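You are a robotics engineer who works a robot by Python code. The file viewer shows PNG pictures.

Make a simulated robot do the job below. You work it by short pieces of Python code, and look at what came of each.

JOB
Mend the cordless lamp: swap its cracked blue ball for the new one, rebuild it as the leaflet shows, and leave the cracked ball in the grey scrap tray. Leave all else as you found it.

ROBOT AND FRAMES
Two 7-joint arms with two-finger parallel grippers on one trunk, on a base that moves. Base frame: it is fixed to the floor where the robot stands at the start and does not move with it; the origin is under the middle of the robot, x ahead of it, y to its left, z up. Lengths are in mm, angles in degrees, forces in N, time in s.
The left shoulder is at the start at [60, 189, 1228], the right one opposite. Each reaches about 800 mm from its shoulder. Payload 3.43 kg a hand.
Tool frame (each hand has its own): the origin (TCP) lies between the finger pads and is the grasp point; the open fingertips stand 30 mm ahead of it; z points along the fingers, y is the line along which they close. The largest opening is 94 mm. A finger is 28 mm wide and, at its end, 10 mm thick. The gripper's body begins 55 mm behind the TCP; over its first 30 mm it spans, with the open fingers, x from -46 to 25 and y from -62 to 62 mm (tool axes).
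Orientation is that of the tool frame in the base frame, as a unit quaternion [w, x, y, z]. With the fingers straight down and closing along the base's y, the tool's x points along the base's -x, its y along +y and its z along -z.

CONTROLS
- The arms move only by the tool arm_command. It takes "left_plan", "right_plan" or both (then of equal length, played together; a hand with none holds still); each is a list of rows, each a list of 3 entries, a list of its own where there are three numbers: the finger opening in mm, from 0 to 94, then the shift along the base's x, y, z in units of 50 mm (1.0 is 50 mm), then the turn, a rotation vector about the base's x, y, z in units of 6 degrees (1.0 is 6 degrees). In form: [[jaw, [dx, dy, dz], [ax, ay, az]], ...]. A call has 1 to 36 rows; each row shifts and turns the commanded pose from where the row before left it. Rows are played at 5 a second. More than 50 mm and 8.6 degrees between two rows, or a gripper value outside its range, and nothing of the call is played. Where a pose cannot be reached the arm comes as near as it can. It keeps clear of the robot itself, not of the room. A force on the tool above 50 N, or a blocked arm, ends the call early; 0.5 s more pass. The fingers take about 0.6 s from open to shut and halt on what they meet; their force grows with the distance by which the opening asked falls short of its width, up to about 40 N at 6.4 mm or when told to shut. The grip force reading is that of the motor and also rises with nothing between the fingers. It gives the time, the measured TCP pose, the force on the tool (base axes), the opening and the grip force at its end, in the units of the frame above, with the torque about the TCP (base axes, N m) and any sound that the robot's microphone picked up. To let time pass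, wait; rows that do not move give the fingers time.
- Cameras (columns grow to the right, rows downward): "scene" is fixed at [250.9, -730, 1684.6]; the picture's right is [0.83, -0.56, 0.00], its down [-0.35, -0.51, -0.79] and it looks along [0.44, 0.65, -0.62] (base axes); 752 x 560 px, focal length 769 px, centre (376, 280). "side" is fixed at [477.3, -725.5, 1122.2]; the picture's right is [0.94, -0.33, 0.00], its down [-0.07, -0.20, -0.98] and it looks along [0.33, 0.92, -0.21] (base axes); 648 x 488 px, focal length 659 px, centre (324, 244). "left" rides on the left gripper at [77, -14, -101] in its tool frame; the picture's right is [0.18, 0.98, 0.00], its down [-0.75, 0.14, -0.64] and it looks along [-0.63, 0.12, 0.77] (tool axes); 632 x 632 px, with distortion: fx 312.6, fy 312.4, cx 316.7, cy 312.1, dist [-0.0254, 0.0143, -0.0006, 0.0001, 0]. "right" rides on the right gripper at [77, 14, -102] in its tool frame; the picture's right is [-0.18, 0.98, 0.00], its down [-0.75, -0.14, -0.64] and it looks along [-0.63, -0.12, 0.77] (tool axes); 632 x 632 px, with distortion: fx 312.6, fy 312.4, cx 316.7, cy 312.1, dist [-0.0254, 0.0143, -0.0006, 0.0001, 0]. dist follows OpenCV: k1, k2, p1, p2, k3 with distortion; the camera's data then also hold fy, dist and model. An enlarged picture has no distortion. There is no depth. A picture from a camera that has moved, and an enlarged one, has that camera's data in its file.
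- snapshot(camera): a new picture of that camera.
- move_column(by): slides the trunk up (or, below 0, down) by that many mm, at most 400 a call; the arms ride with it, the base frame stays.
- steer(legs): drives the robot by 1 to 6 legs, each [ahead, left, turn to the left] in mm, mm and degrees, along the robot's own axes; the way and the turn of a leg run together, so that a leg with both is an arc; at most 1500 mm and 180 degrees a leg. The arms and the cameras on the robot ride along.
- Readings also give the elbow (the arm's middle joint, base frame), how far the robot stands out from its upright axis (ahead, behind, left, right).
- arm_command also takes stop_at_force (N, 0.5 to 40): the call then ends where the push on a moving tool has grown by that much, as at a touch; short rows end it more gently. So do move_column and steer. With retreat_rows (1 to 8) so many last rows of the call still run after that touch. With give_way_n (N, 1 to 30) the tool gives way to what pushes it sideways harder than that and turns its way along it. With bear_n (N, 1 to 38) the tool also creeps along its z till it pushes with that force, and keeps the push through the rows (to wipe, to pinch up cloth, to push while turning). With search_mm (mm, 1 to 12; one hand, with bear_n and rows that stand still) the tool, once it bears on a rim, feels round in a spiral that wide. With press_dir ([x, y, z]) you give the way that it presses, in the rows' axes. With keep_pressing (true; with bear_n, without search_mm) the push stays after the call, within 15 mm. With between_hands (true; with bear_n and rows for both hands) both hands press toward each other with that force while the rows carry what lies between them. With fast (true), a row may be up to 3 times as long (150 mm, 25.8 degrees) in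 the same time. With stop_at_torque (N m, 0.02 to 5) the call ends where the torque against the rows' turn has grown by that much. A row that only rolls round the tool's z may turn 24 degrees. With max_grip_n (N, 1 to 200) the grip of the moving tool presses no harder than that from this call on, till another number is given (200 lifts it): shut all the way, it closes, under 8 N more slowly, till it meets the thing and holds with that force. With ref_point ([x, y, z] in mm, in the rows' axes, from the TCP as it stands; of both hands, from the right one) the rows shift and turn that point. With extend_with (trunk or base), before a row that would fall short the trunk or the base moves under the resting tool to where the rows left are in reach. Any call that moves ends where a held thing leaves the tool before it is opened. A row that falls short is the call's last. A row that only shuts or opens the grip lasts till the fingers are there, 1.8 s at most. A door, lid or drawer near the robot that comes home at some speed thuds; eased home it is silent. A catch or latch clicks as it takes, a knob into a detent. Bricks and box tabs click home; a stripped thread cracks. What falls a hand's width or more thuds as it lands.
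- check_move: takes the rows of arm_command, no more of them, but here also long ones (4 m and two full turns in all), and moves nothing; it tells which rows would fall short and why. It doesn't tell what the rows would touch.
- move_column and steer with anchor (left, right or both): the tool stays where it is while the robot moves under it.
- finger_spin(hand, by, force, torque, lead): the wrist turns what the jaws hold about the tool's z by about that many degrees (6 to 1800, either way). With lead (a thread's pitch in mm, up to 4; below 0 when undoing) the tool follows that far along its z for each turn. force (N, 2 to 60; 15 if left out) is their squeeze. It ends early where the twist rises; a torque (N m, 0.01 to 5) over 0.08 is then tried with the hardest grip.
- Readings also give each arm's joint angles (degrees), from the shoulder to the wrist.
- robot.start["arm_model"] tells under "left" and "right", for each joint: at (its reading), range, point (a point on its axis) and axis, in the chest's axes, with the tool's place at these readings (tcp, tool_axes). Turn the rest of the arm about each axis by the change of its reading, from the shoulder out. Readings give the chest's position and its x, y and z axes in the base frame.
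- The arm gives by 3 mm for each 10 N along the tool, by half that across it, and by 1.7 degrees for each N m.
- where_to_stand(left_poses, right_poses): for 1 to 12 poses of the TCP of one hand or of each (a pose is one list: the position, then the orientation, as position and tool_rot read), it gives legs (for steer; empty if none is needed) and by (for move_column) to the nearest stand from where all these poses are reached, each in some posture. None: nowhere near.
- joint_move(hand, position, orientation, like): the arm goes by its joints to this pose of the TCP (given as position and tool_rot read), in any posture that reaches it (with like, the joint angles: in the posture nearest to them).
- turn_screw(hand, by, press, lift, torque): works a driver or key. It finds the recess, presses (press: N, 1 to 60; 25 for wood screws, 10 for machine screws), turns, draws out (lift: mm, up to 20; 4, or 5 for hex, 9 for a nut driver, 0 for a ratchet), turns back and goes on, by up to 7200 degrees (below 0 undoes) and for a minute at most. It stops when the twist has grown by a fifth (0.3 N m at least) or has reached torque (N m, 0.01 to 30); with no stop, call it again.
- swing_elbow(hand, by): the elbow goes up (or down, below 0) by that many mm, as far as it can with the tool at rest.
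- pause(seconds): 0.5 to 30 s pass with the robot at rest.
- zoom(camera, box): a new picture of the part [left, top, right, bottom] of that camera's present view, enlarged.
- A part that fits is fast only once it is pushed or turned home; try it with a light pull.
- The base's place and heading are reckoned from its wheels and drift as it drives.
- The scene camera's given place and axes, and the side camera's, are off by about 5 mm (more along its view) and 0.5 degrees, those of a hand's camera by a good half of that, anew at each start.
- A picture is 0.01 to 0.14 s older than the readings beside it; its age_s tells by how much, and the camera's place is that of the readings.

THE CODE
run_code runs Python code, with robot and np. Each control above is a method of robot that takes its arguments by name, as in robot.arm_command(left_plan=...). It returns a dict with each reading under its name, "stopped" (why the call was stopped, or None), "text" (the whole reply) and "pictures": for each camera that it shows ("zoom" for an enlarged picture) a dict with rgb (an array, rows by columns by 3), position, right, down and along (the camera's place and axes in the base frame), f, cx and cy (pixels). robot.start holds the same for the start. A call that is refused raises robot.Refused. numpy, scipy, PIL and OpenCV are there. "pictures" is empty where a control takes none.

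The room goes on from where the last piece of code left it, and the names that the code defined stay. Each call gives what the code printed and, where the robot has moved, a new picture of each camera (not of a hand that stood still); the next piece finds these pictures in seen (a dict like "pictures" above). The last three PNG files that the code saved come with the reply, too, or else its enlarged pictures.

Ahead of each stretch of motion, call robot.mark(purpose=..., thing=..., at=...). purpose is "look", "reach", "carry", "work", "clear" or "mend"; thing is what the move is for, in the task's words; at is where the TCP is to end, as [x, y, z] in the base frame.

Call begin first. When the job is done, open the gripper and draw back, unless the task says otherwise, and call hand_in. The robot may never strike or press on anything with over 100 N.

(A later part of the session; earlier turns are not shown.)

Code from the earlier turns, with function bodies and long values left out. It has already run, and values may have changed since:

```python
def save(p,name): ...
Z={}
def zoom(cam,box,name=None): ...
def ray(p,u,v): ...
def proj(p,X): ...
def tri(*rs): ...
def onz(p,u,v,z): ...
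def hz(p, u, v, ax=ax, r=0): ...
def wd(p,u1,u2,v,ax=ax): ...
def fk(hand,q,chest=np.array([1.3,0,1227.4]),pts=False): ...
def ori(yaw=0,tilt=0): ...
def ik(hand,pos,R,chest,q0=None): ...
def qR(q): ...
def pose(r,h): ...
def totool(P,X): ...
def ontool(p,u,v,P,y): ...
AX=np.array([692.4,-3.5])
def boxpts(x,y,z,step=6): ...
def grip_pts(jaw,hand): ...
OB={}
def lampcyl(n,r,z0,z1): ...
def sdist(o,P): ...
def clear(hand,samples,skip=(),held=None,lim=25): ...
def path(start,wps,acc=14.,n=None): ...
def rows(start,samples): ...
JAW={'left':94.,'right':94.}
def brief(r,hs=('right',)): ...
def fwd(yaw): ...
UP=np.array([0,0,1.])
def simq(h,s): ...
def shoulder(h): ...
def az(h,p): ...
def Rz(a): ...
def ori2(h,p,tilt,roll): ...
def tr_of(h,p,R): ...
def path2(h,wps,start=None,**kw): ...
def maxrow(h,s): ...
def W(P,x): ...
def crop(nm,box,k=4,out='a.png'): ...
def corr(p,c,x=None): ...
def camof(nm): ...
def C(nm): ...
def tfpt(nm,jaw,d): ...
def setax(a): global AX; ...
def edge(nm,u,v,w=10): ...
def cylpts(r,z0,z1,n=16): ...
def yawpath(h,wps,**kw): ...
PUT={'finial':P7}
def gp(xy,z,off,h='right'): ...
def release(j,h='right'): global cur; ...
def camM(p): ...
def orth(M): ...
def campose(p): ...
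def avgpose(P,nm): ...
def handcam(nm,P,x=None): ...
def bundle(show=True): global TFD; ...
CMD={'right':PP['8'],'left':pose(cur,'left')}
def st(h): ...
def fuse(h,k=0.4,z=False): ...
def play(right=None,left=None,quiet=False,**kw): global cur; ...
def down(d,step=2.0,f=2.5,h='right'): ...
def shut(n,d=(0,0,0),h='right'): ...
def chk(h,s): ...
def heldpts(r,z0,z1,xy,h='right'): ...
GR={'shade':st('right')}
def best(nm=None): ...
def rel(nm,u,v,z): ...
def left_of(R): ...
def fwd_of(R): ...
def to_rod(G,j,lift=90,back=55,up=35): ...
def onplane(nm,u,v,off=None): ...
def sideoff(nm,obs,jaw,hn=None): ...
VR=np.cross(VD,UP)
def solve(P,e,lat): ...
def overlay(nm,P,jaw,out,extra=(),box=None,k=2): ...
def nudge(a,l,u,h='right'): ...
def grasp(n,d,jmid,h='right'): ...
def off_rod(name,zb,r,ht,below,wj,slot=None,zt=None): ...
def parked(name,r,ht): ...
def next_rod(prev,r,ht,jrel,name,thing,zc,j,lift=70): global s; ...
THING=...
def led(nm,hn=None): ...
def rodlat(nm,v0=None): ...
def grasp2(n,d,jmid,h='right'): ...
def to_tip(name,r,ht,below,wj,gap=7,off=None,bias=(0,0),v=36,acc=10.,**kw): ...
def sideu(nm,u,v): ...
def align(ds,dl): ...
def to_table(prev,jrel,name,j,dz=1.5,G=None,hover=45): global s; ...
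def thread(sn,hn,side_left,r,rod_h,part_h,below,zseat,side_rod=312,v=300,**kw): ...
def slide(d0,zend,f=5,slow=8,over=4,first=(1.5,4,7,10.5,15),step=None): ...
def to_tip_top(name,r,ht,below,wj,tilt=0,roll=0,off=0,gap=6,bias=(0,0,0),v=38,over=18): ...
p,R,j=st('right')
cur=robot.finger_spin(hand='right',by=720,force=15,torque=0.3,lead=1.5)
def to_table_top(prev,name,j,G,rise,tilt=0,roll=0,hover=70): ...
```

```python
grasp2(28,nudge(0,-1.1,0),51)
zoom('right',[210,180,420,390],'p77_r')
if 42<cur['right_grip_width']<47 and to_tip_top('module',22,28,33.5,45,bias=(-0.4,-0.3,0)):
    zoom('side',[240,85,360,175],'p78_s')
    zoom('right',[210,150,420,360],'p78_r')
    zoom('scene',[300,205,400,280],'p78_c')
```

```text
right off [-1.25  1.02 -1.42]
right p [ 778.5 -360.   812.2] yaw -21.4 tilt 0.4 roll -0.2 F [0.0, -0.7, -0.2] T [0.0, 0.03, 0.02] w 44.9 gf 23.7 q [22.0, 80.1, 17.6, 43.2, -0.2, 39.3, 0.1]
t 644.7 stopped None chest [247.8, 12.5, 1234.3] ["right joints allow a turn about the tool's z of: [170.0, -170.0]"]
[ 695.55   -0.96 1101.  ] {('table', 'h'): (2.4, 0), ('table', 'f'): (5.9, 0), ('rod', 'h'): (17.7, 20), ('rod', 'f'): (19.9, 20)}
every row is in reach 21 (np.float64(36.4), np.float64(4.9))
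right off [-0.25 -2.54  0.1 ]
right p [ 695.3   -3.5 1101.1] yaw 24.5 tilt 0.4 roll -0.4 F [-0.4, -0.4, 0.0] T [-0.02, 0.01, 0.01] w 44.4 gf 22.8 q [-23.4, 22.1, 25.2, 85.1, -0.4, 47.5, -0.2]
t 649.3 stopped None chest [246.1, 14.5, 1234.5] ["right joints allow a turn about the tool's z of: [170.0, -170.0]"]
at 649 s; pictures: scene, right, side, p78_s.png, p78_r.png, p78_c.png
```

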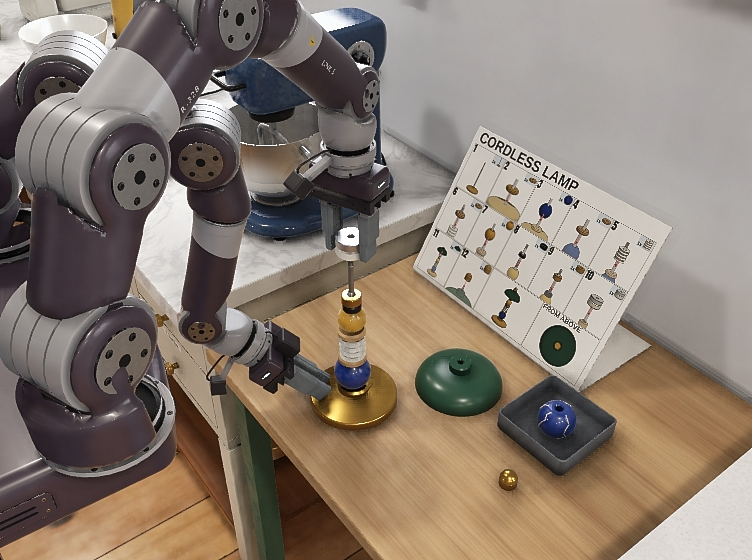

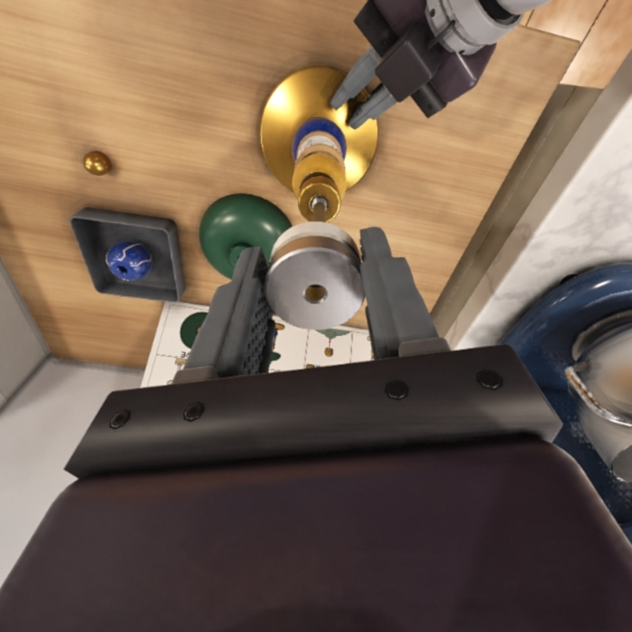

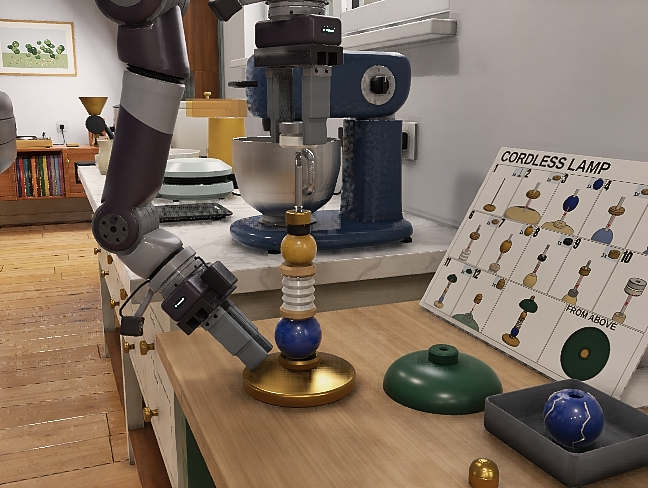

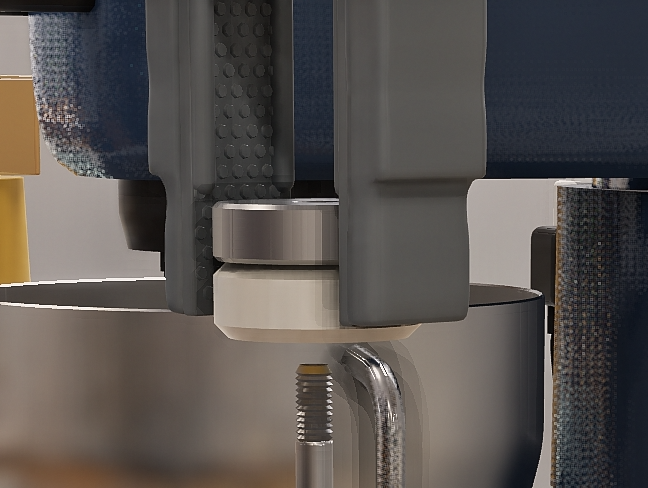

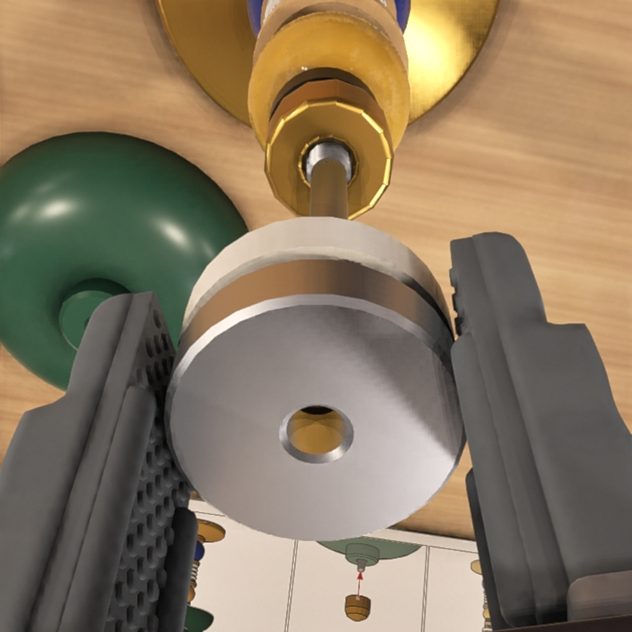

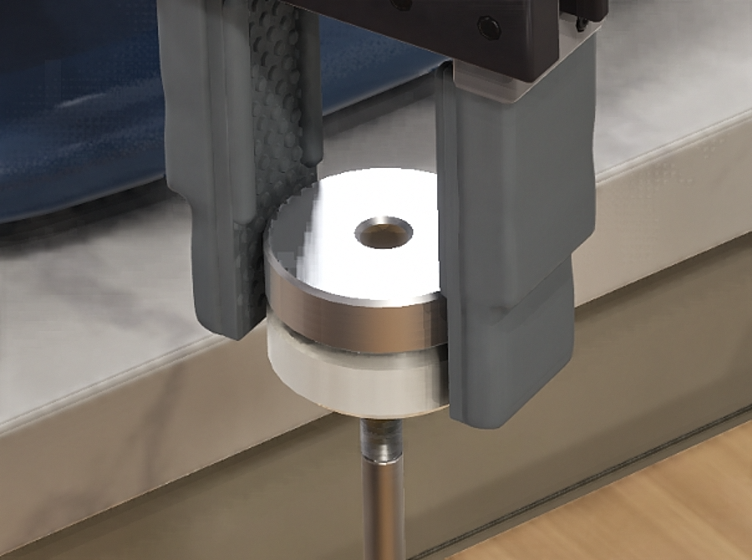

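```python
X1,d1=rel('p78_r',328,165,999.5);X2,d2=rel('p78_r',316,434,1094.5)
l_=left_of(st('right')[1]); ds=sideu('p78_s',314.5,365)[0]-sideu('p78_s',318,325)[0]
a,l=align(ds,(d1-d2)@l_)
Xm,em=tri(ray(C('p78_s'),317.7,204),ray(C('p78_c'),384,232));Xr,er=tri(ray(C('p78_s'),314.7,441),ray(C('p78_c'),382.5,456));print(Xm,em,Xr,er,(Xr-Xm)@fwd_of(st('right')[1]),(Xr-Xm)@l_)
print(CMD['right'][0],campose(Z['p78_r'])[0])
```

```text
world [693.05  -1.39 999.5 ] ahead -1.75 left 2.34
world [ 696.59   -2.54 1094.5 ] ahead 0.99 left -0.17
rod is ahead 1.12 left 2.51 of the part
[ 696.65   -2.35 1095.35] [0.07, 0.07] [ 695.08   -2.92 1045.71] [0.28, 0.28] -1.6679889297392716 0.13444077169313376
[ 695.45   -1.97 1101.04] [ 696.08   -2.93 1102.57]
at 649 s; pictures: none, as the robot has not moved
```

```python
zb=sideu('p78_s',318,340)[1]; below=st('right')[0][2]-zb; print(zb,below)
robot.mark(purpose='carry',thing=THING['module'],at=[*AX,1001.5+below])
CMD['right']=(CMD['right'][0],CMD['right'][1])
slide(nudge(0.5,1.2,0),1001.5+below,f=7,over=5,slow=10,first=(0.3,1.5,3.5,5.5,8,11,15))
zoom('side',[232,135,364,234],'p79_s')
zoom('right',[210,180,420,390],'p79_r')
```

```text
1066.9238049313344 34.11619506866555
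right off [ 0.09 -0.33 61.98]
right p [ 695.5   -1.  1093.9] yaw 24.5 tilt 0.4 roll -0.4 F [0.4, -1.9, -0.7] T [-0.07, 0.02, 0.02] w 44.4 gf 22.6 q [-23.8, 23.0, 25.6, 84.9, -0.5, 46.5, 0.3]
t 651.3 stopped stopped in row 8 (right hand): the force on the tool changed by as much as was asked; the commanded pose now lies on the row's line, as far along as the tool got chest [245.7, 14.2, 1234.5] ["right joints allow a turn about the tool's z of: [170.0, -170.0]", "stopped in row 8 (right hand): the force on the tool changed by as much as was asked; the commanded pose now lies on the row's line, as far along as the tool got"]
at 651 s; pictures: scene, right, side, p79_s.png, p79_r.png
```

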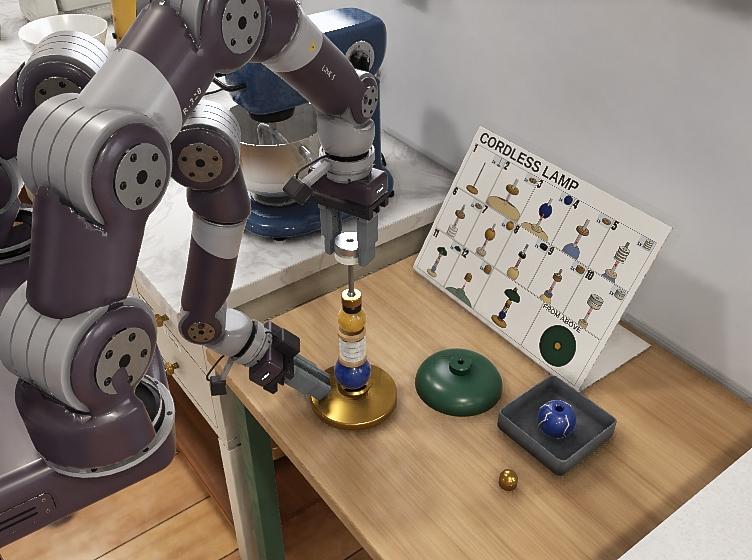

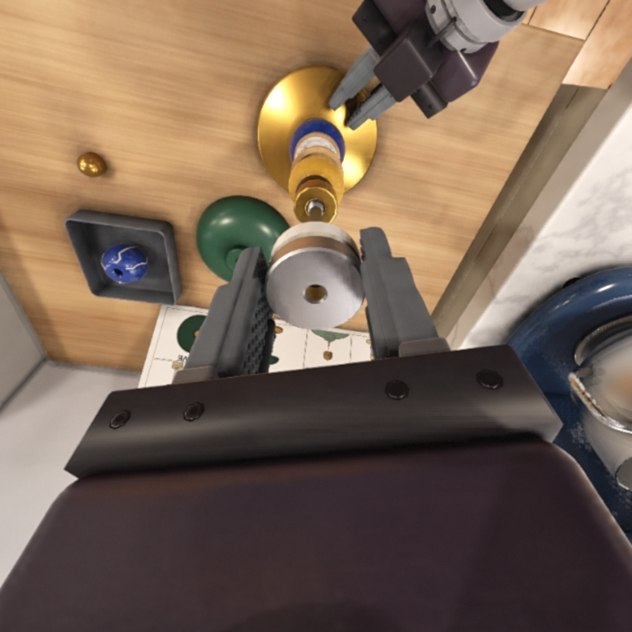

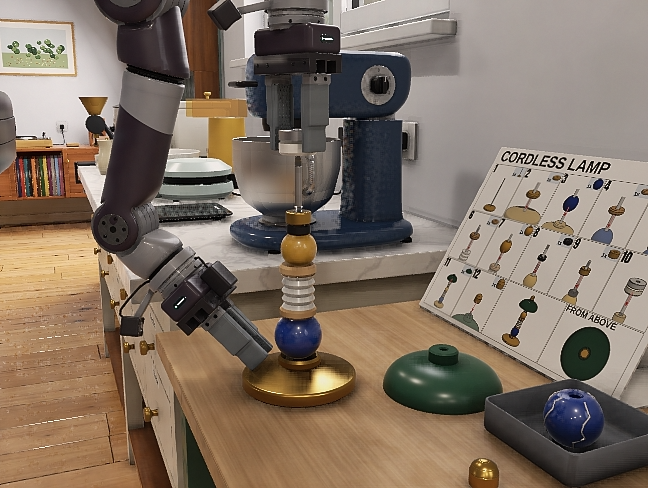

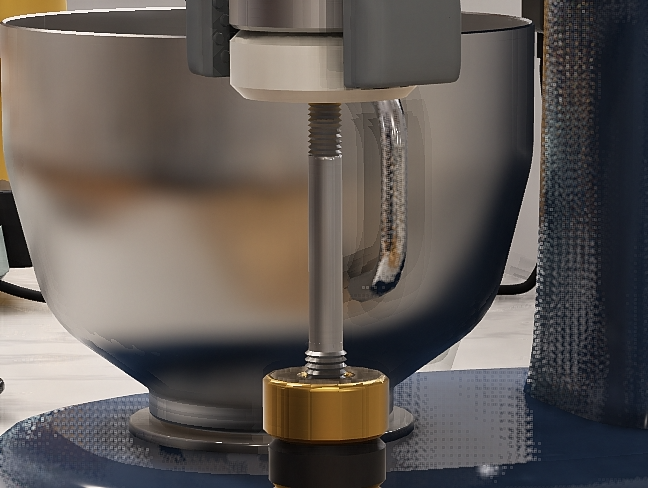

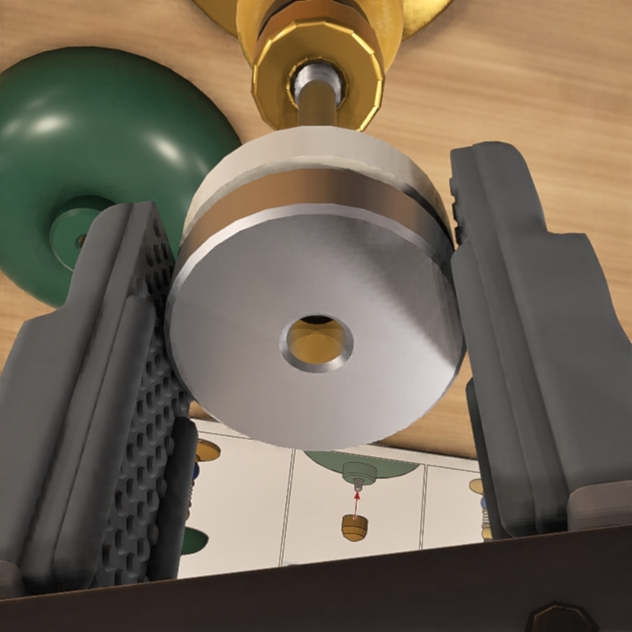

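```python
robot.mark(purpose='work',thing='press the light module home',at=[*AX,1035.5])
cur=robot.arm_command(right_plan=[[0,[0,0,0],[0,0,0]]]*12,bear_n=12,give_way_n=2); brief(cur,('right','left'))
zoom('side',[232,135,364,234],'p80_s')
zoom('right',[210,180,420,390],'p80_r')
```

```text
right p [ 695.     0.7 1043.8] yaw 24.5 tilt 0.4 roll -0.4 F [0.5, -1.1, -0.6] T [-0.05, -0.02, -0.02] w 44.4 gf 22.6 q [-23.8, 27.5, 28.7, 84.2, -0.5, 39.4, 0.3]
left p [637.3  31.6 829.7] yaw -27.9 tilt 45.7 roll 0.3 F [-2.4, 1.2, 13.3] T [-0.1, 0.01, -0.05] w 16.0 gf 0.0 q [-27.8, 53.0, 57.2, 84.6, -0.3, -60.5, -0.5]
t 654.1 stopped None chest [246.1, 14.2, 1234.5] ["right joints allow a turn about the tool's z of: [170.0, -170.0]"]
at 654 s; pictures: scene, right, side, p80_s.png, p80_r.png
```

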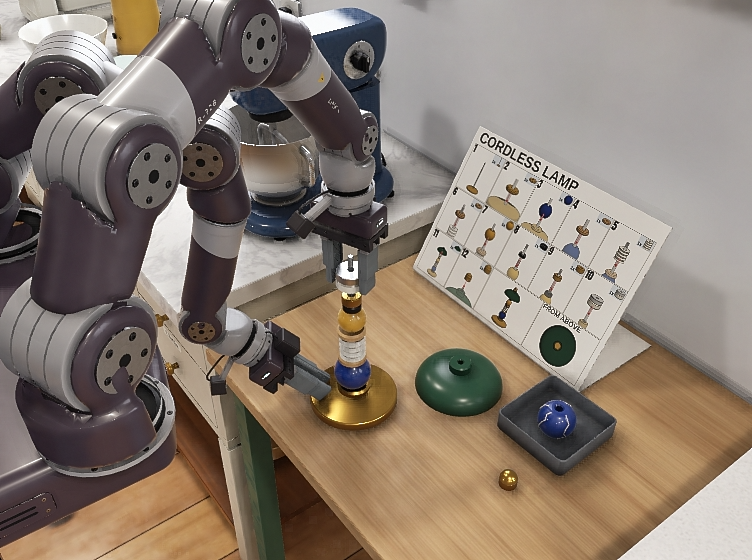

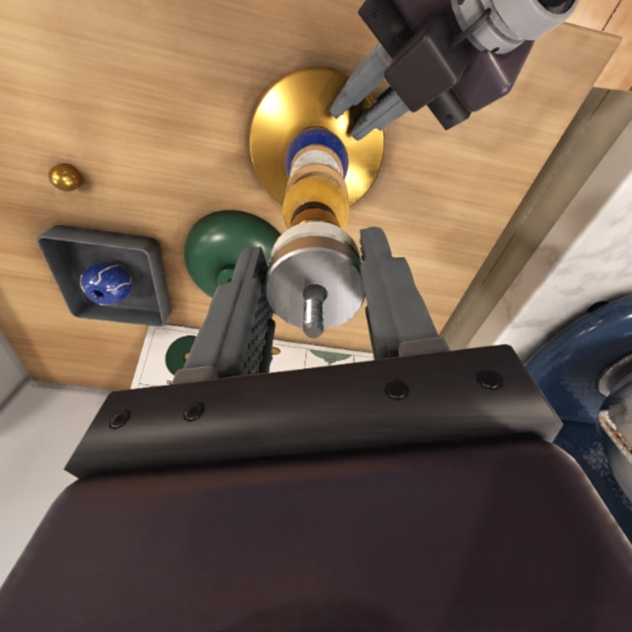

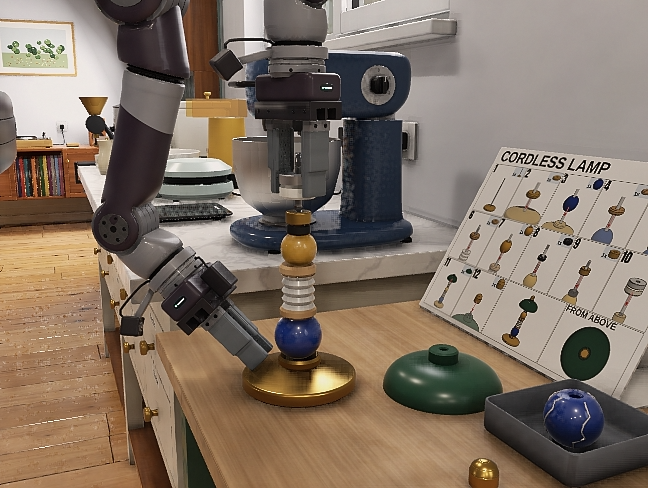

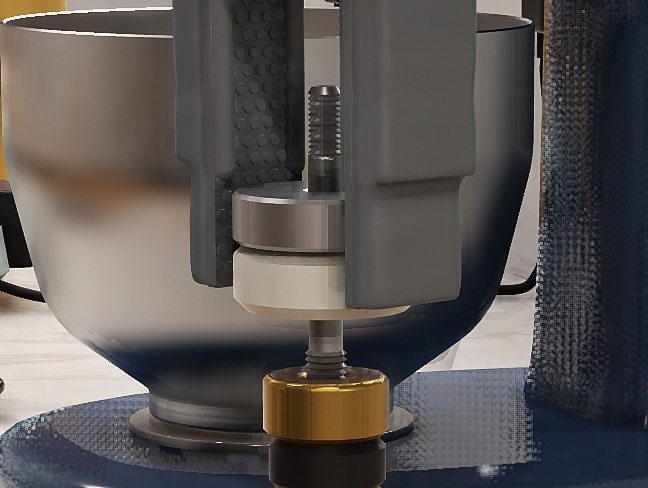

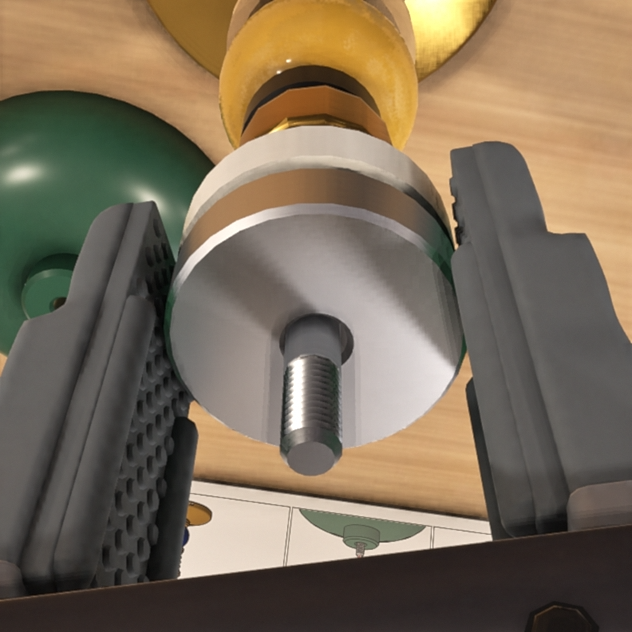

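```python
print(CMD,JAW)
print(pose(cur,'right'),pose(cur,'left'))
print(PUT['shade'],PUT['finial'])
print(OB.keys())
zoom('side',[232,135,364,234],'chk0')
```

```text
{'right': (array([ 695.45,   -0.8 , 1093.9 ]), array([[-0.91, -0.41,  0.  ],
       [-0.41,  0.91, -0.  ],
       [-0.  , -0.  , -1.  ]])), 'left': (array([638.32,  30.56, 837.62]), array([[-0.62,  0.47,  0.63],
       [ 0.33,  0.88, -0.32],
       [-0.71,  0.01, -0.71]]))} {'left': 16.0, 'right': 0.0}
(array([ 695. ,    0.7, 1043.8]), array([[-0.91, -0.41,  0.  ],
       [-0.41,  0.91, -0.01],
       [-0.  , -0.01, -1.  ]])) (array([637.3,  31.6, 829.7]), array([[-0.62,  0.47,  0.63],
       [ 0.33,  0.88, -0.33],
       [-0.72,  0.01, -0.7 ]]))
(array([853.7 , -70.37, 850.5 ]), array([[-0.97, -0.19,  0.17],
       [-0.19,  0.98,  0.03],
       [-0.18, -0.  , -0.98]]), 0.0) (array([ 790.3, -265.4,  813.6]), array([[-0.47, -0.88, -0.01],
       [-0.88,  0.47, -0.  ],
       [ 0.01,  0.01, -1.  ]]))
dict_keys(['base', 'dome', 'brass', 'rod', 'table', 'counterL', 'counterR', 'mixer', 'leaflet', 'finial', 'shadeP', 'hubP', 'trayN', 'trayF', 'trayL', 'trayR', 'ballP', 'ball', 'disc1', 'rib', 'disc2', 'amber', 'black', 'nut'])
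at 654 s; pictures: chk0.png
```

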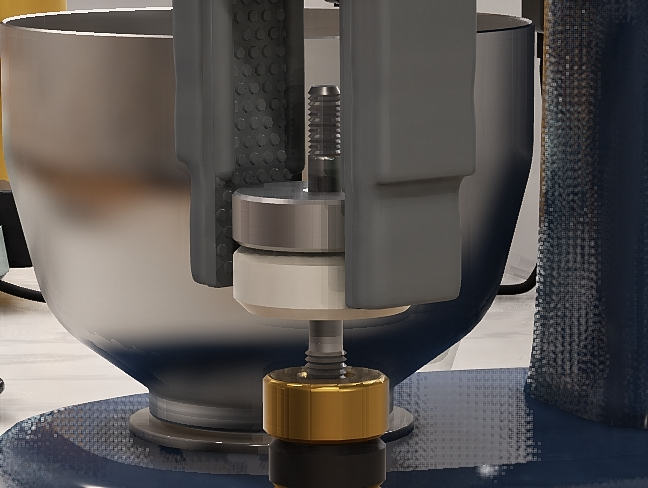

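```python
robot.mark(purpose='work',thing='light module',at=[695.0,0.5,1035.5])
cur=robot.arm_command(right_plan=[[0,[0,0,0],[0,0,0]]]*10,bear_n=15,give_way_n=2)
brief(cur,('right','left')); print(cur['text'])
zoom('side',[232,135,364,234],'chk1')
```

```text
right p [ 695.3   -2.2 1034.7] yaw 24.4 tilt 0.2 roll -0.0 F [-2.5, 0.1, 13.9] T [-0.13, 0.01, -0.02] w 44.4 gf 22.6 q [-23.4, 28.8, 29.2, 83.7, 0.0, 38.3, -0.4]
left p [637.1  31.7 829.6] yaw -27.9 tilt 46.0 roll 0.4 F [-0.4, 0.6, 14.9] T [-0.13, -0.1, 0.01] w 16.0 gf 0.0 q [-27.9, 53.3, 57.1, 84.3, -0.2, -60.7, -0.5]
t 656.2 stopped None chest [245.8, 15.2, 1235.9] ["right joints allow a turn about the tool's z of: [170.0, -170.0]", 'heard: snap']
time_s: 656.2
left_position: [637.1, 31.7, 829.6]
left_tool_rot: [0.38, 0.223, 0.893, -0.091]
left_wrist_force: [-0.4, 0.6, 14.9]
left_mean force: [-0.19, 1.12, 14.41]
left_still pressing with: 15
left_wrist_torque: [-0.13, -0.1, 0.01]
left_grip_width: 16.0
left_finger_force: 0.0
left_joint angles: [-27.9, 53.3, 57.1, 84.3, -0.2, -60.7, -0.5]
left_elbow: [537.0, 80.8, 1242.9]
right_position: [695.3, -2.2, 1034.7]
right_tool_rot: [0.002, -0.211, 0.977, 0.0]
right_wrist_force: [-2.5, 0.1, 13.9]
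right_mean force: [-0.87, -1.59, 10.88]
right_wrist_torque: [-0.13, 0.01, -0.02]
right_grip_width: 44.4
right_finger_force: 22.6
right_joint angles: [-23.4, 28.8, 29.2, 83.7, 0.0, 38.3, -0.4]
right_elbow: [518.4, -80.5, 1428.2]
right joints allow a turn about the tool's z of: [170.0, -170.0]
trunk travel left (down, up): [-808.0, 182.0]
robot x, y, heading: [249.4, 12.0, 0.5]
stands out: [501.0, 250.0, 278.0, 275.0]
chest position: [245.8, 15.2, 1235.9]
chest axes: [[1.0, 0.0098, 0.0009], [-0.0098, 1.0, -0.0002], [-0.0009, 0.0002, 1.0]]
heard: snap
at 656 s; pictures: scene, right, side, chk1.png
```

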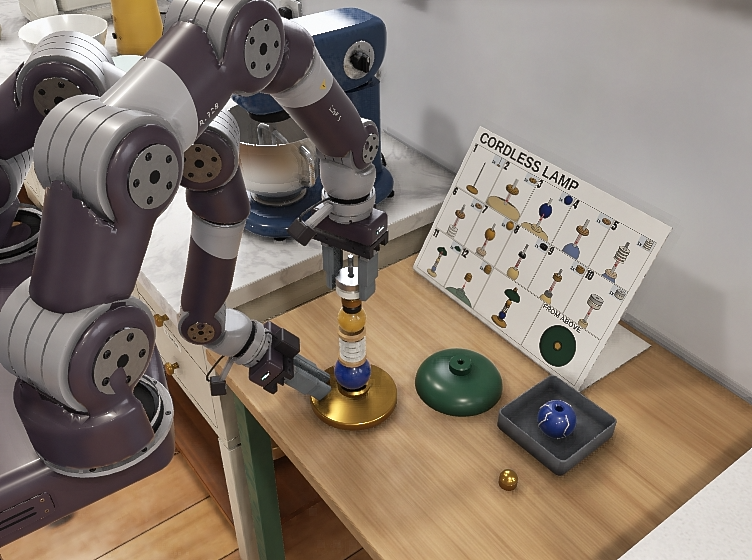

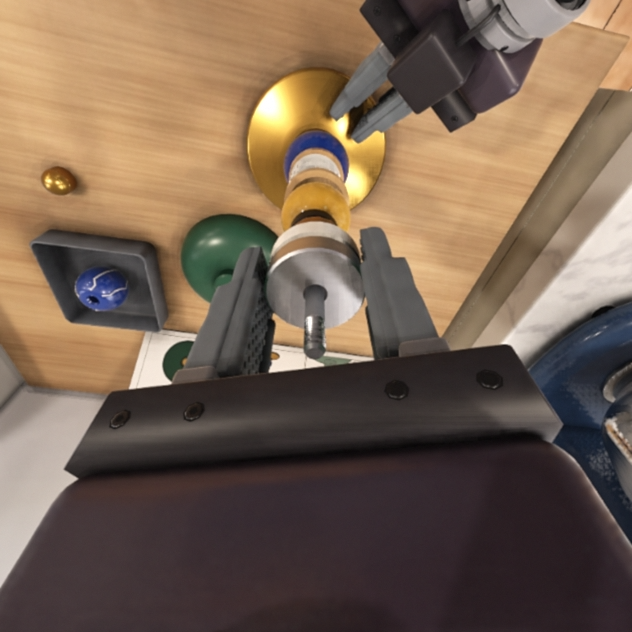

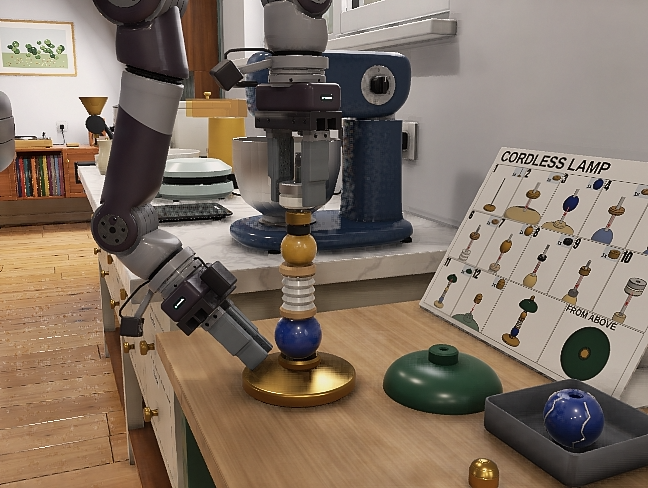

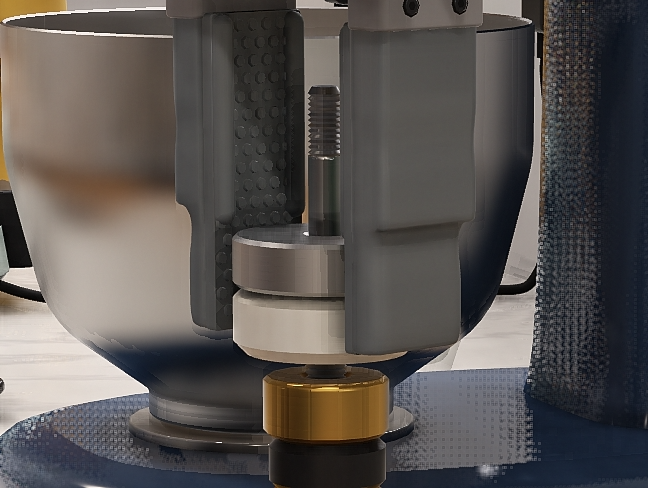

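```python
print(list(Z.keys()))
ref=[k for k,v in Z.items() if abs(v['f']-Z['chk1']['f'])<1 and abs(v['cx']-Z['chk1']['cx'])<1 and abs(v['cy']-Z['chk1']['cy'])<1]
print(ref)
from PIL import Image
ims=[Z[k]['rgb'][:,200:450] for k in ref[:5]]+[Z['chk1']['rgb'][:,200:450]]
Image.fromarray(np.hstack(ims).astype(np.uint8)).save('cmp.png')
```

```text
['s_top', 's_mid', 's_bot', 'c_top', 'c_bot', 'c_tray', 's_hand', 'c_handR', 'c_handL', 'p1_s', 'p1_s2', 'p1_c', 'p1_rb', 'p1_l', 'p1_r', 'p2_s', 'p2_c', 'p2_r', 'p2_s2', 'p2_c2', 'S0side', 'S0scene', 'p2_rb', 'nb_s', 'nb_c', 'p3_s', 'p3_s2', 'p3_r', 'p4_s', 'p4_r', 'p5_s', 'p5_r', 'a', 'p6_s', 'p6_c', 'p7_c', 'p7_r', 'p7_rb', 'p8_s', 'p8_r', 'p9_s', 'p9_r', 'p9_c', 'm_s', 'm_c', 'p10_s', 'p10_r', 'n_s', 'p11_r', 'p12_s', 'p12_r', 'p13_s', 'p13_r', 'p14_s', 'p14_r', 'k_s', 'p15_r', 'p16_s', 'p16_r', 'p17_s', 'p17_r', 'p18_r', 'p19_r', 'p19_s', 'p20_s', 'p20_r', 'p21_r', 'p21_s', 'p22_r', 'p23_s', 'p23_r', 'p24_r', 'p24_s', 'p25_r', 'p26_s', 'p26_r', 'p27_r', 'p27_s', 'p28_r', 'p29_s', 'p29_r', 'p30_r', 'p30_s', 'p31_r', 'p32_s', 'p32_r', 'p33_r', 'p33_s', 'p34_r', 'p35_r', 'p36_r', 'p36_c', 'p36_s', 'p37_r', 'p38_s', 'p38_r', 'nb2_s', 'nb2_c', 'p39_r', 'p39_s', 'p40_r', 'p40_s', 'p41_r', 'p42_s', 'p42_r', 'p43_s', 'p43_r', 'p44_r', 'p44_s', 'p45_r', 'p46_s', 'p46_r', 'p47_s', 'p47_r', 'p48_s', 'p49_s', 'p49_r', 'p50_s', 'p50_r', 'p51_r', 'p52_r', 'p53_s', 'p53_r', 'p54_s', 'p54_r', 'p55_r', 'p56_r', 'p57_s', 'p57_r', 'p58_s', 'p58_r', 'p59_r', 'p60_r', 'p61_s', 'p61_r', 'p62_s', 'p62_r', 'p63_r', 'p64_r', 'p65_s', 'p65_r', 'p66_s', 'p66_r', 'p67_r', 'p67_s', 'p68_r', 'p68_s', 'p68_c', 'p69_r', 'p70_s', 'p70_r', 'p70_c', 'p71_s', 'p71_r', 'p72_s', 'p72_r', 'p73_s', 'p73_r', 'p74_s', 'p74_r', 'p75_s', 'p76_r', 'p77_r', 'p78_s', 'p78_r',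 'p78_c', 'p79_s', 'p79_r', 'p80_s', 'p80_r', 'chk0', 'chk1']
['s_top', 'p9_s', 'm_s', 'p10_s', 'p79_s', 'p80_s', 'chk0', 'chk1']
at 656 s; pictures: cmp.png
```

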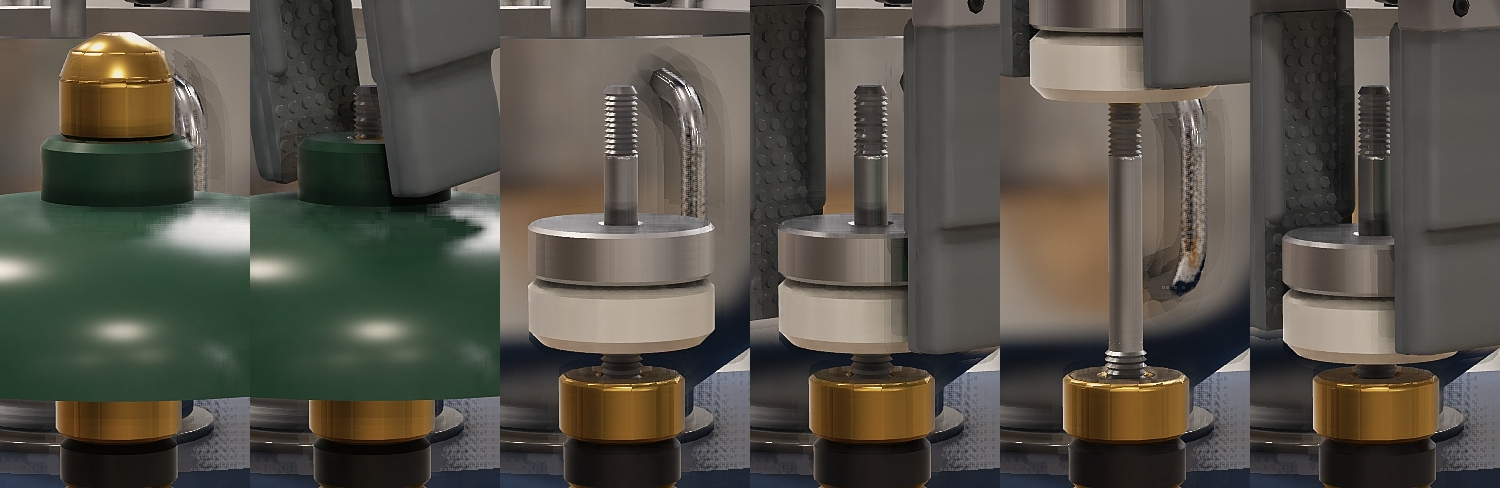

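```python
robot.mark(purpose='clear',thing='light module',at=[695.3,-2.2,1035])
release(58); brief(cur)
zoom('side',[232,135,364,234],'chk2')
ims=[Z[k]['rgb'][:,200:450] for k in ['m_s','chk1','chk2']]
Image.fromarray(np.hstack(ims).astype(np.uint8)).save('cmp.png')
print(OB)
```

```text
right p [ 695.9   -2.  1034.6] yaw 24.4 tilt 0.3 roll -0.2 F [-0.3, 0.8, -0.1] T [-0.01, 0.01, 0.02] w 58.4 gf 0.1 q [-23.5, 28.5, 29.2, 83.9, -0.2, 38.4, -0.2]
t 657.6 stopped None chest [246.3, 13.7, 1235.7] ["right joints allow a turn about the tool's z of: [170.0, -170.0]"]
{'base': ('cyl', np.float64(695.9531046511939), np.float64(-0.6562490594814788), 69, 783.0, 800), 'dome': ('cyl', np.float64(695.9531046511939), np.float64(-0.6562490594814788), 40, 800, 806), 'brass': ('cyl', np.float64(695.9531046511939), np.float64(-0.6562490594814788), 26, 800, 815.4), 'rod': ('cyl', np.float64(695.9531046511939), np.float64(-0.6562490594814788), 5, 800, 1061.5), 'table': ('box', 545, 1200, -460, 228, 740, 780.5), 'counterL': ('box', 514, 1150, 243, 900, 0, 865), 'counterR': ('box', 650, 1200, -1200, -480, 0, 880), 'mixer': ('box', 700, 1020, 330, 560, 865, 1220), 'leaflet': ('box', 975, 1180, -205, 225, 783.0, 1045), 'finial': ('cyl', 790.3, -265.4, 13.3, 780, 803), 'shadeP': ('cyl', 855.7, -70, 71, 780, 812), 'hubP': ('cyl', 855.7, -70, 18, 812, 831), 'trayN': ('box', 838, 858, -300, -165, 780, 812), 'trayF': ('box', 955, 980, -300, -165, 780, 812), 'trayL': ('box', 840, 975, -180, -160, 780, 812), 'trayR': ('box', 840, 975, -302, -281, 780, 812), 'ballP': ('cyl', 913.5, -232.5, 28.3, 783, 833), 'ball': ('cyl', np.float64(695.9531046511939), np.float64(-0.6562490594814788), 28.3, 824, 857), 'disc1': ('cyl', np.float64(695.9531046511939), np.float64(-0.6562490594814788), 21.8, 866.7, 878.3),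 'rib': ('cyl', np.float64(695.9531046511939), np.float64(-0.6562490594814788), 19.7, 878, 918.5), 'disc2': ('cyl', np.float64(695.9531046511939), np.float64(-0.6562490594814788), 21.8, 918.5, 930.5), 'amber': ('cyl', np.float64(695.9531046511939), np.float64(-0.6562490594814788), 21.2, 935, 962), 'black': ('cyl', np.float64(695.9531046511939), np.float64(-0.6562490594814788), 14, 966.5, 979), 'nut': ('cyl', np.float64(695.9531046511939), np.float64(-0.6562490594814788), 15, 979.4, 993.4)}
at 658 s; pictures: scene, right, side, chk2.png, cmp.png
```

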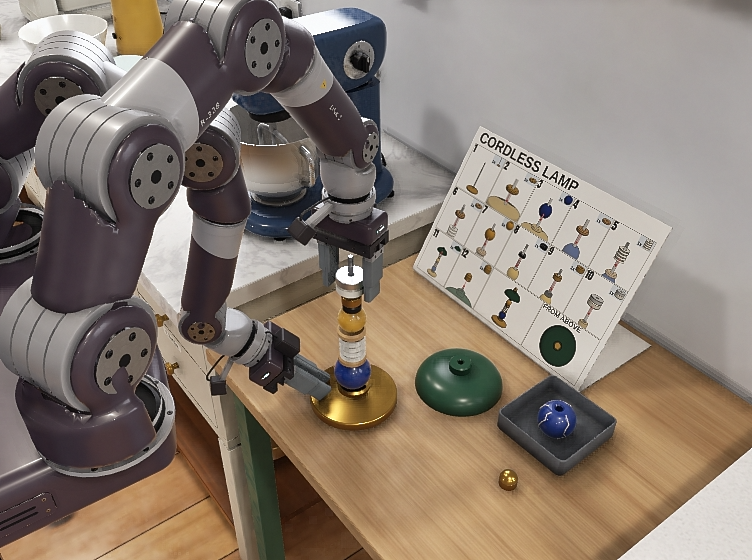

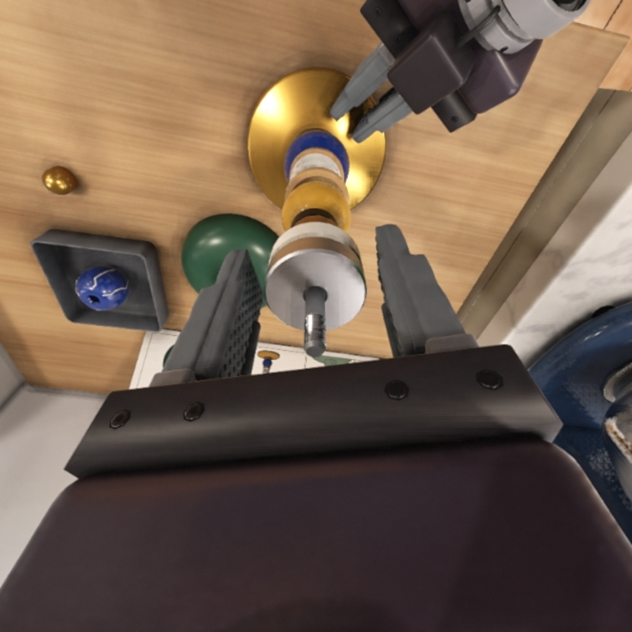

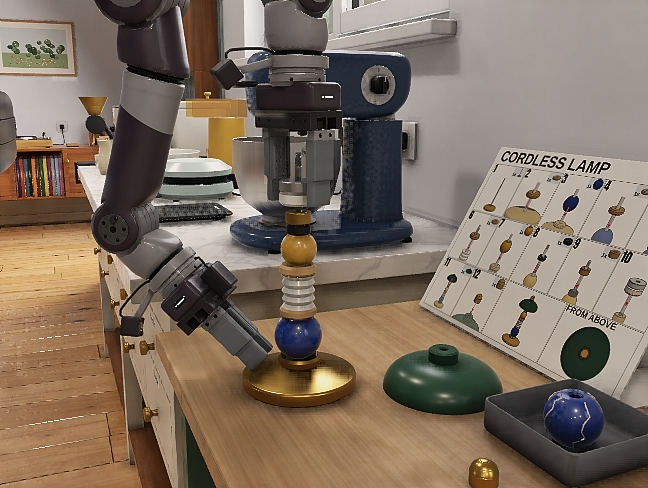

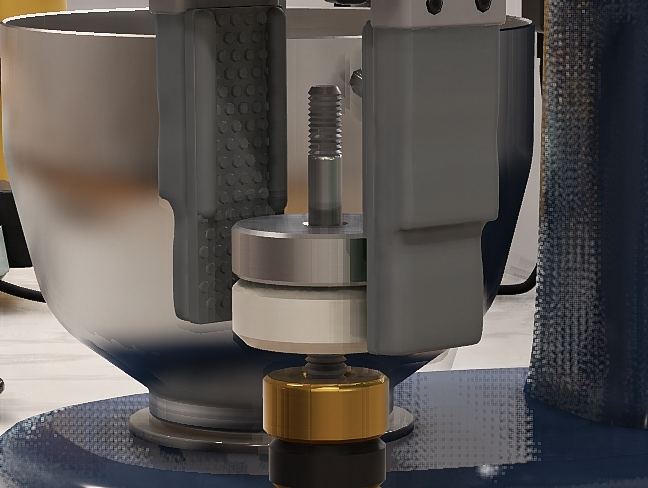

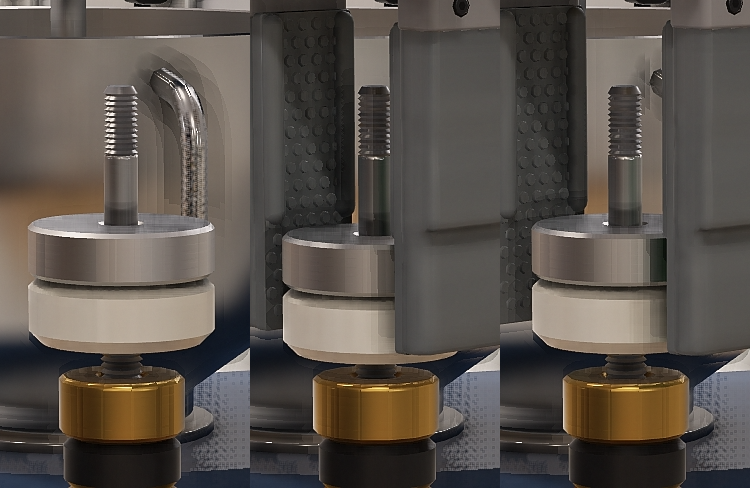

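```python
p,R=pose(cur,'right'); CMD['right']=(p,R)
lampcyl('module',22.7,1001.5,1029.5)
print(THING)
G=PUT['shade'][0].copy()
ok=to_table_top('module','shade',52,G,70,tilt=10,hover=60)
if ok:
    zoom('right',[216,150,416,350],'p81_r'); zoom('side',[375,310,515,415],'p81_s')
```

```text
{'black': 'black ring', 'amber': 'amber ball', 'disc2': 'upper wooden disc', 'rib': 'white ribbed piece', 'disc1': 'lower wooden disc', 'ball': 'cracked blue ball', 'newball': 'new blue ball', 'nut': 'brass nut', 'module': 'light module', 'shade': 'lamp shade', 'finial': 'finial'}
[853.7  -70.37 850.5 ] {('module', 'f'): (5.1, 0), ('shadeP', 'f'): (6.5, 14), ('hubP', 'f'): (8.0, 14), ('rod', 'f'): (18.0, 5), ('nut', 'f'): (23.0, 0)}
every row is in reach 15 (np.float64(41.7), np.float64(3.7))
!! far from commanded [-0.06 -0.38 -3.6 ]
right off [-0.1  -0.63 -6.  ]
right p [853.6 -71.  844.5] yaw 10.7 tilt 9.5 roll 0.0 F [0.3, -1.3, 1.9] T [-0.03, 0.01, -0.01] w 52.9 gf 0.2 q [-10.2, 77.7, 17.1, 42.1, 0.1, 33.6, 0.1]
t 661.2 stopped None chest [246.8, 13.3, 1235.8] ["right joints allow a turn about the tool's z of: [170.0, -170.0]"]
at 661 s; pictures: scene, right, side, p81_r.png, p81_s.png
```

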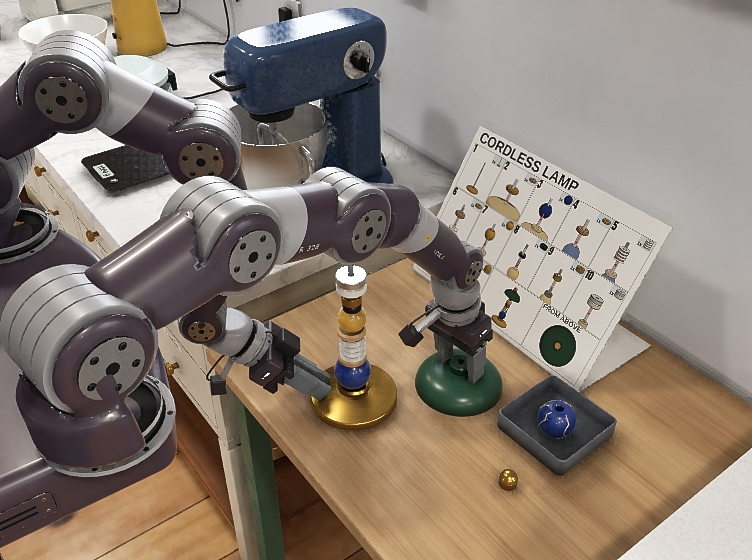

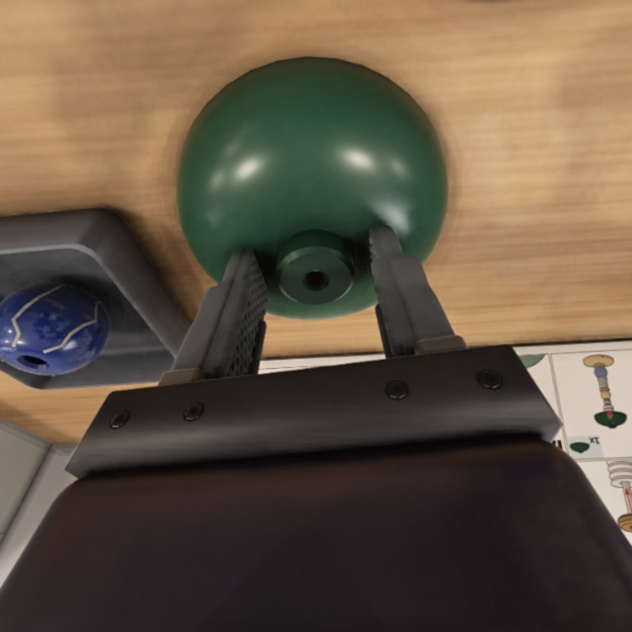

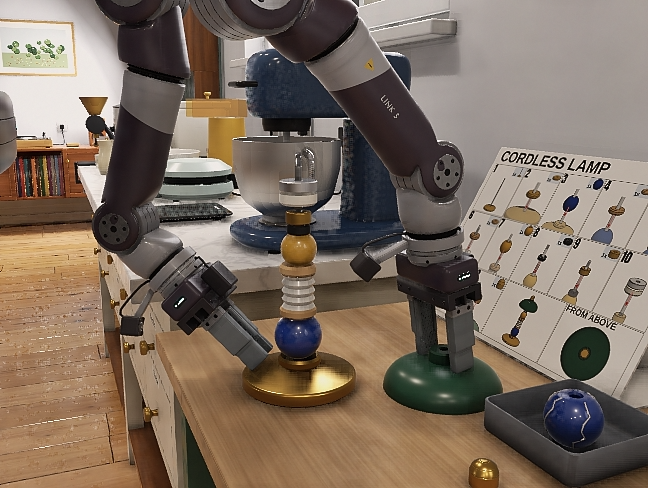

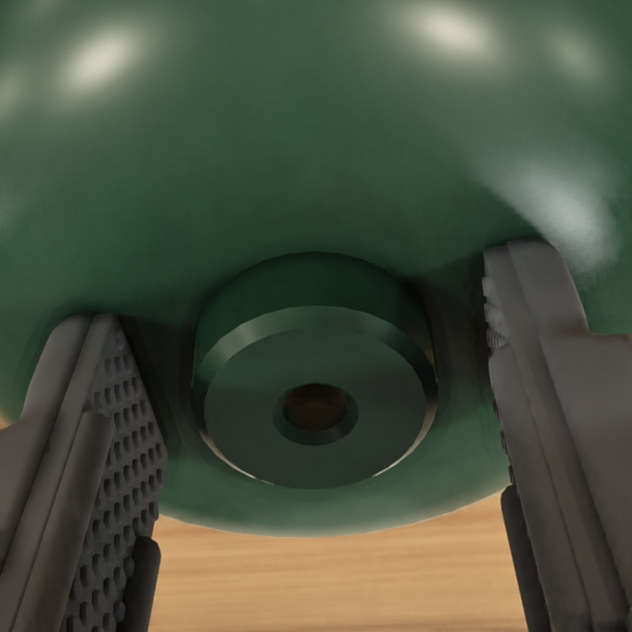

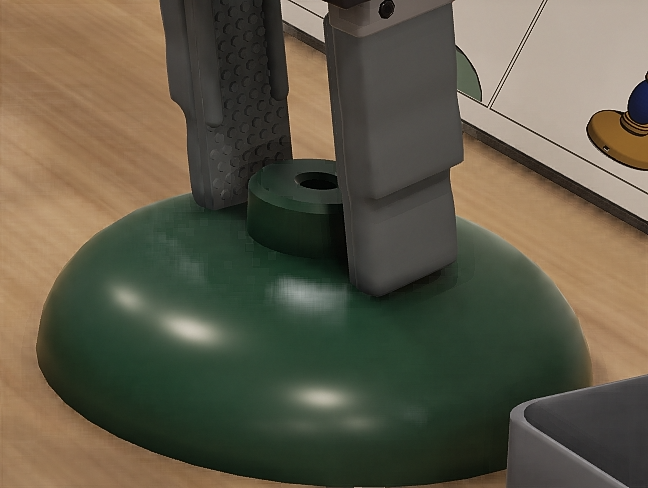

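```python
X,d=rel('p81_r',316,408,831)
print(CMD['right'][0],GR.get('shade'))
print(tr_of('right',*pose(cur,'right')))
save(Z['p7_r'],'a.png'); save(Z['p9_r'],'b.png'); save(Z['p8_r'],'c.png')
```

```text
world [852.55 -70.46 831.  ] ahead -0.39 left 0.98
[853.6 -71.  844.5] (array([ 693.51,   -1.44, 1070.91]), array([[-0.9 , -0.41,  0.16],
       [-0.4 ,  0.91,  0.07],
       [-0.18, -0.  , -0.98]]), 0.0)
(np.float64(9.45416277495435), np.float64(0.05873312851017328))
at 661 s; pictures: a.png, b.png, c.png
```

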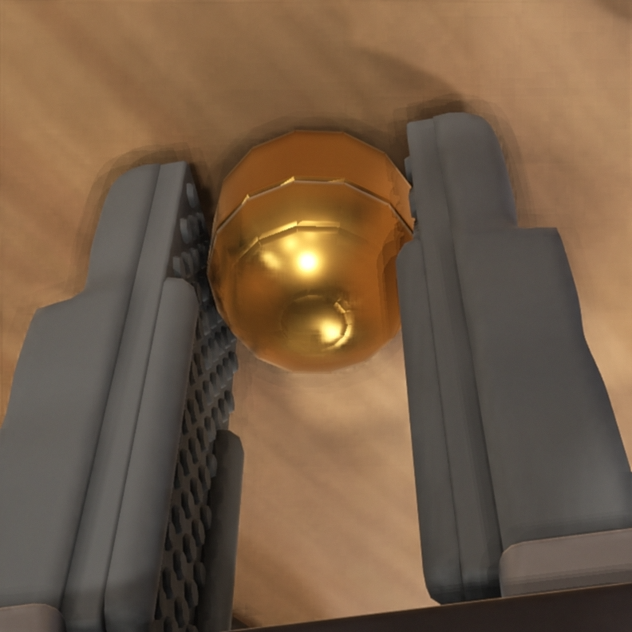

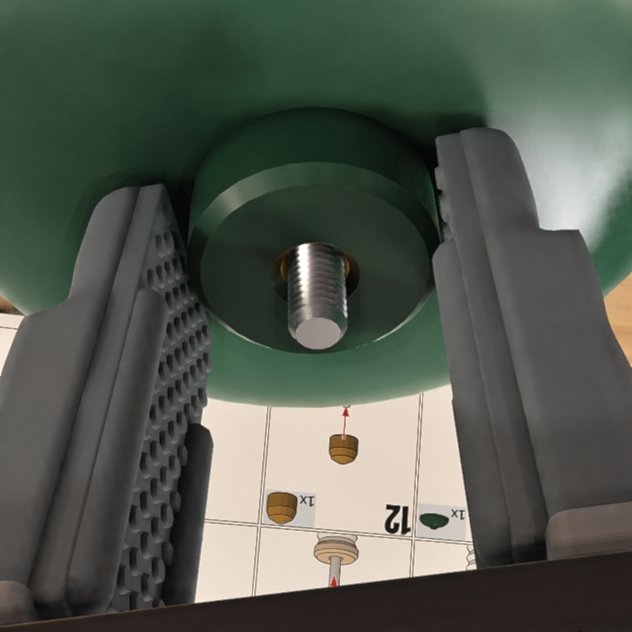

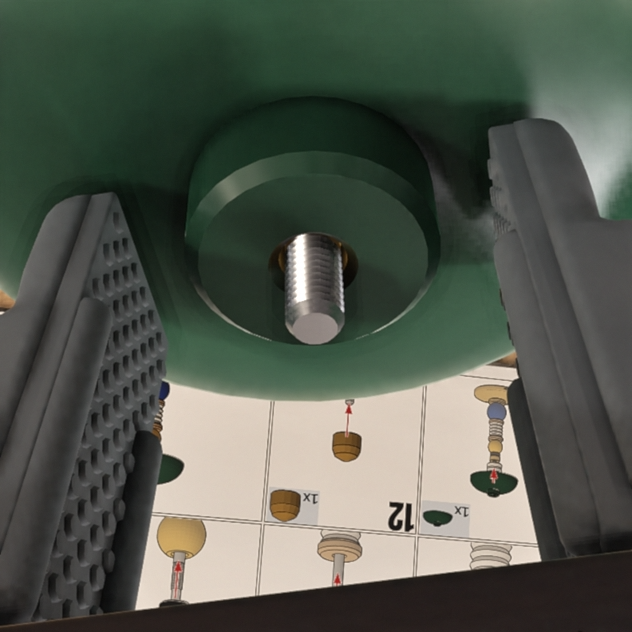

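```python
robot.mark(purpose='reach',thing='lamp shade',at=list(CMD['right'][0]+nudge(-2.5,0.7,5)))
grasp2(28,nudge(-2.5,0.7,5),46)
zoom('right',[216,150,416,350],'p82_r'); zoom('side',[375,310,515,415],'p82_s')
```

```text
right off [ 0.89  1.48 -0.8 ]
right p [851.9 -69.3 848.7] yaw 10.7 tilt 9.4 roll -0.1 F [0.4, 0.8, -1.5] T [-0.01, 0.02, 0.01] w 36.7 gf 23.9 q [-10.5, 76.2, 18.0, 43.4, -0.3, 33.0, 0.6]
t 662.7 stopped None chest [247.7, 13.2, 1235.2] ["right joints allow a turn about the tool's z of: [170.0, -170.0]"]
at 663 s; pictures: scene, right, side, p82_r.png, p82_s.png
```

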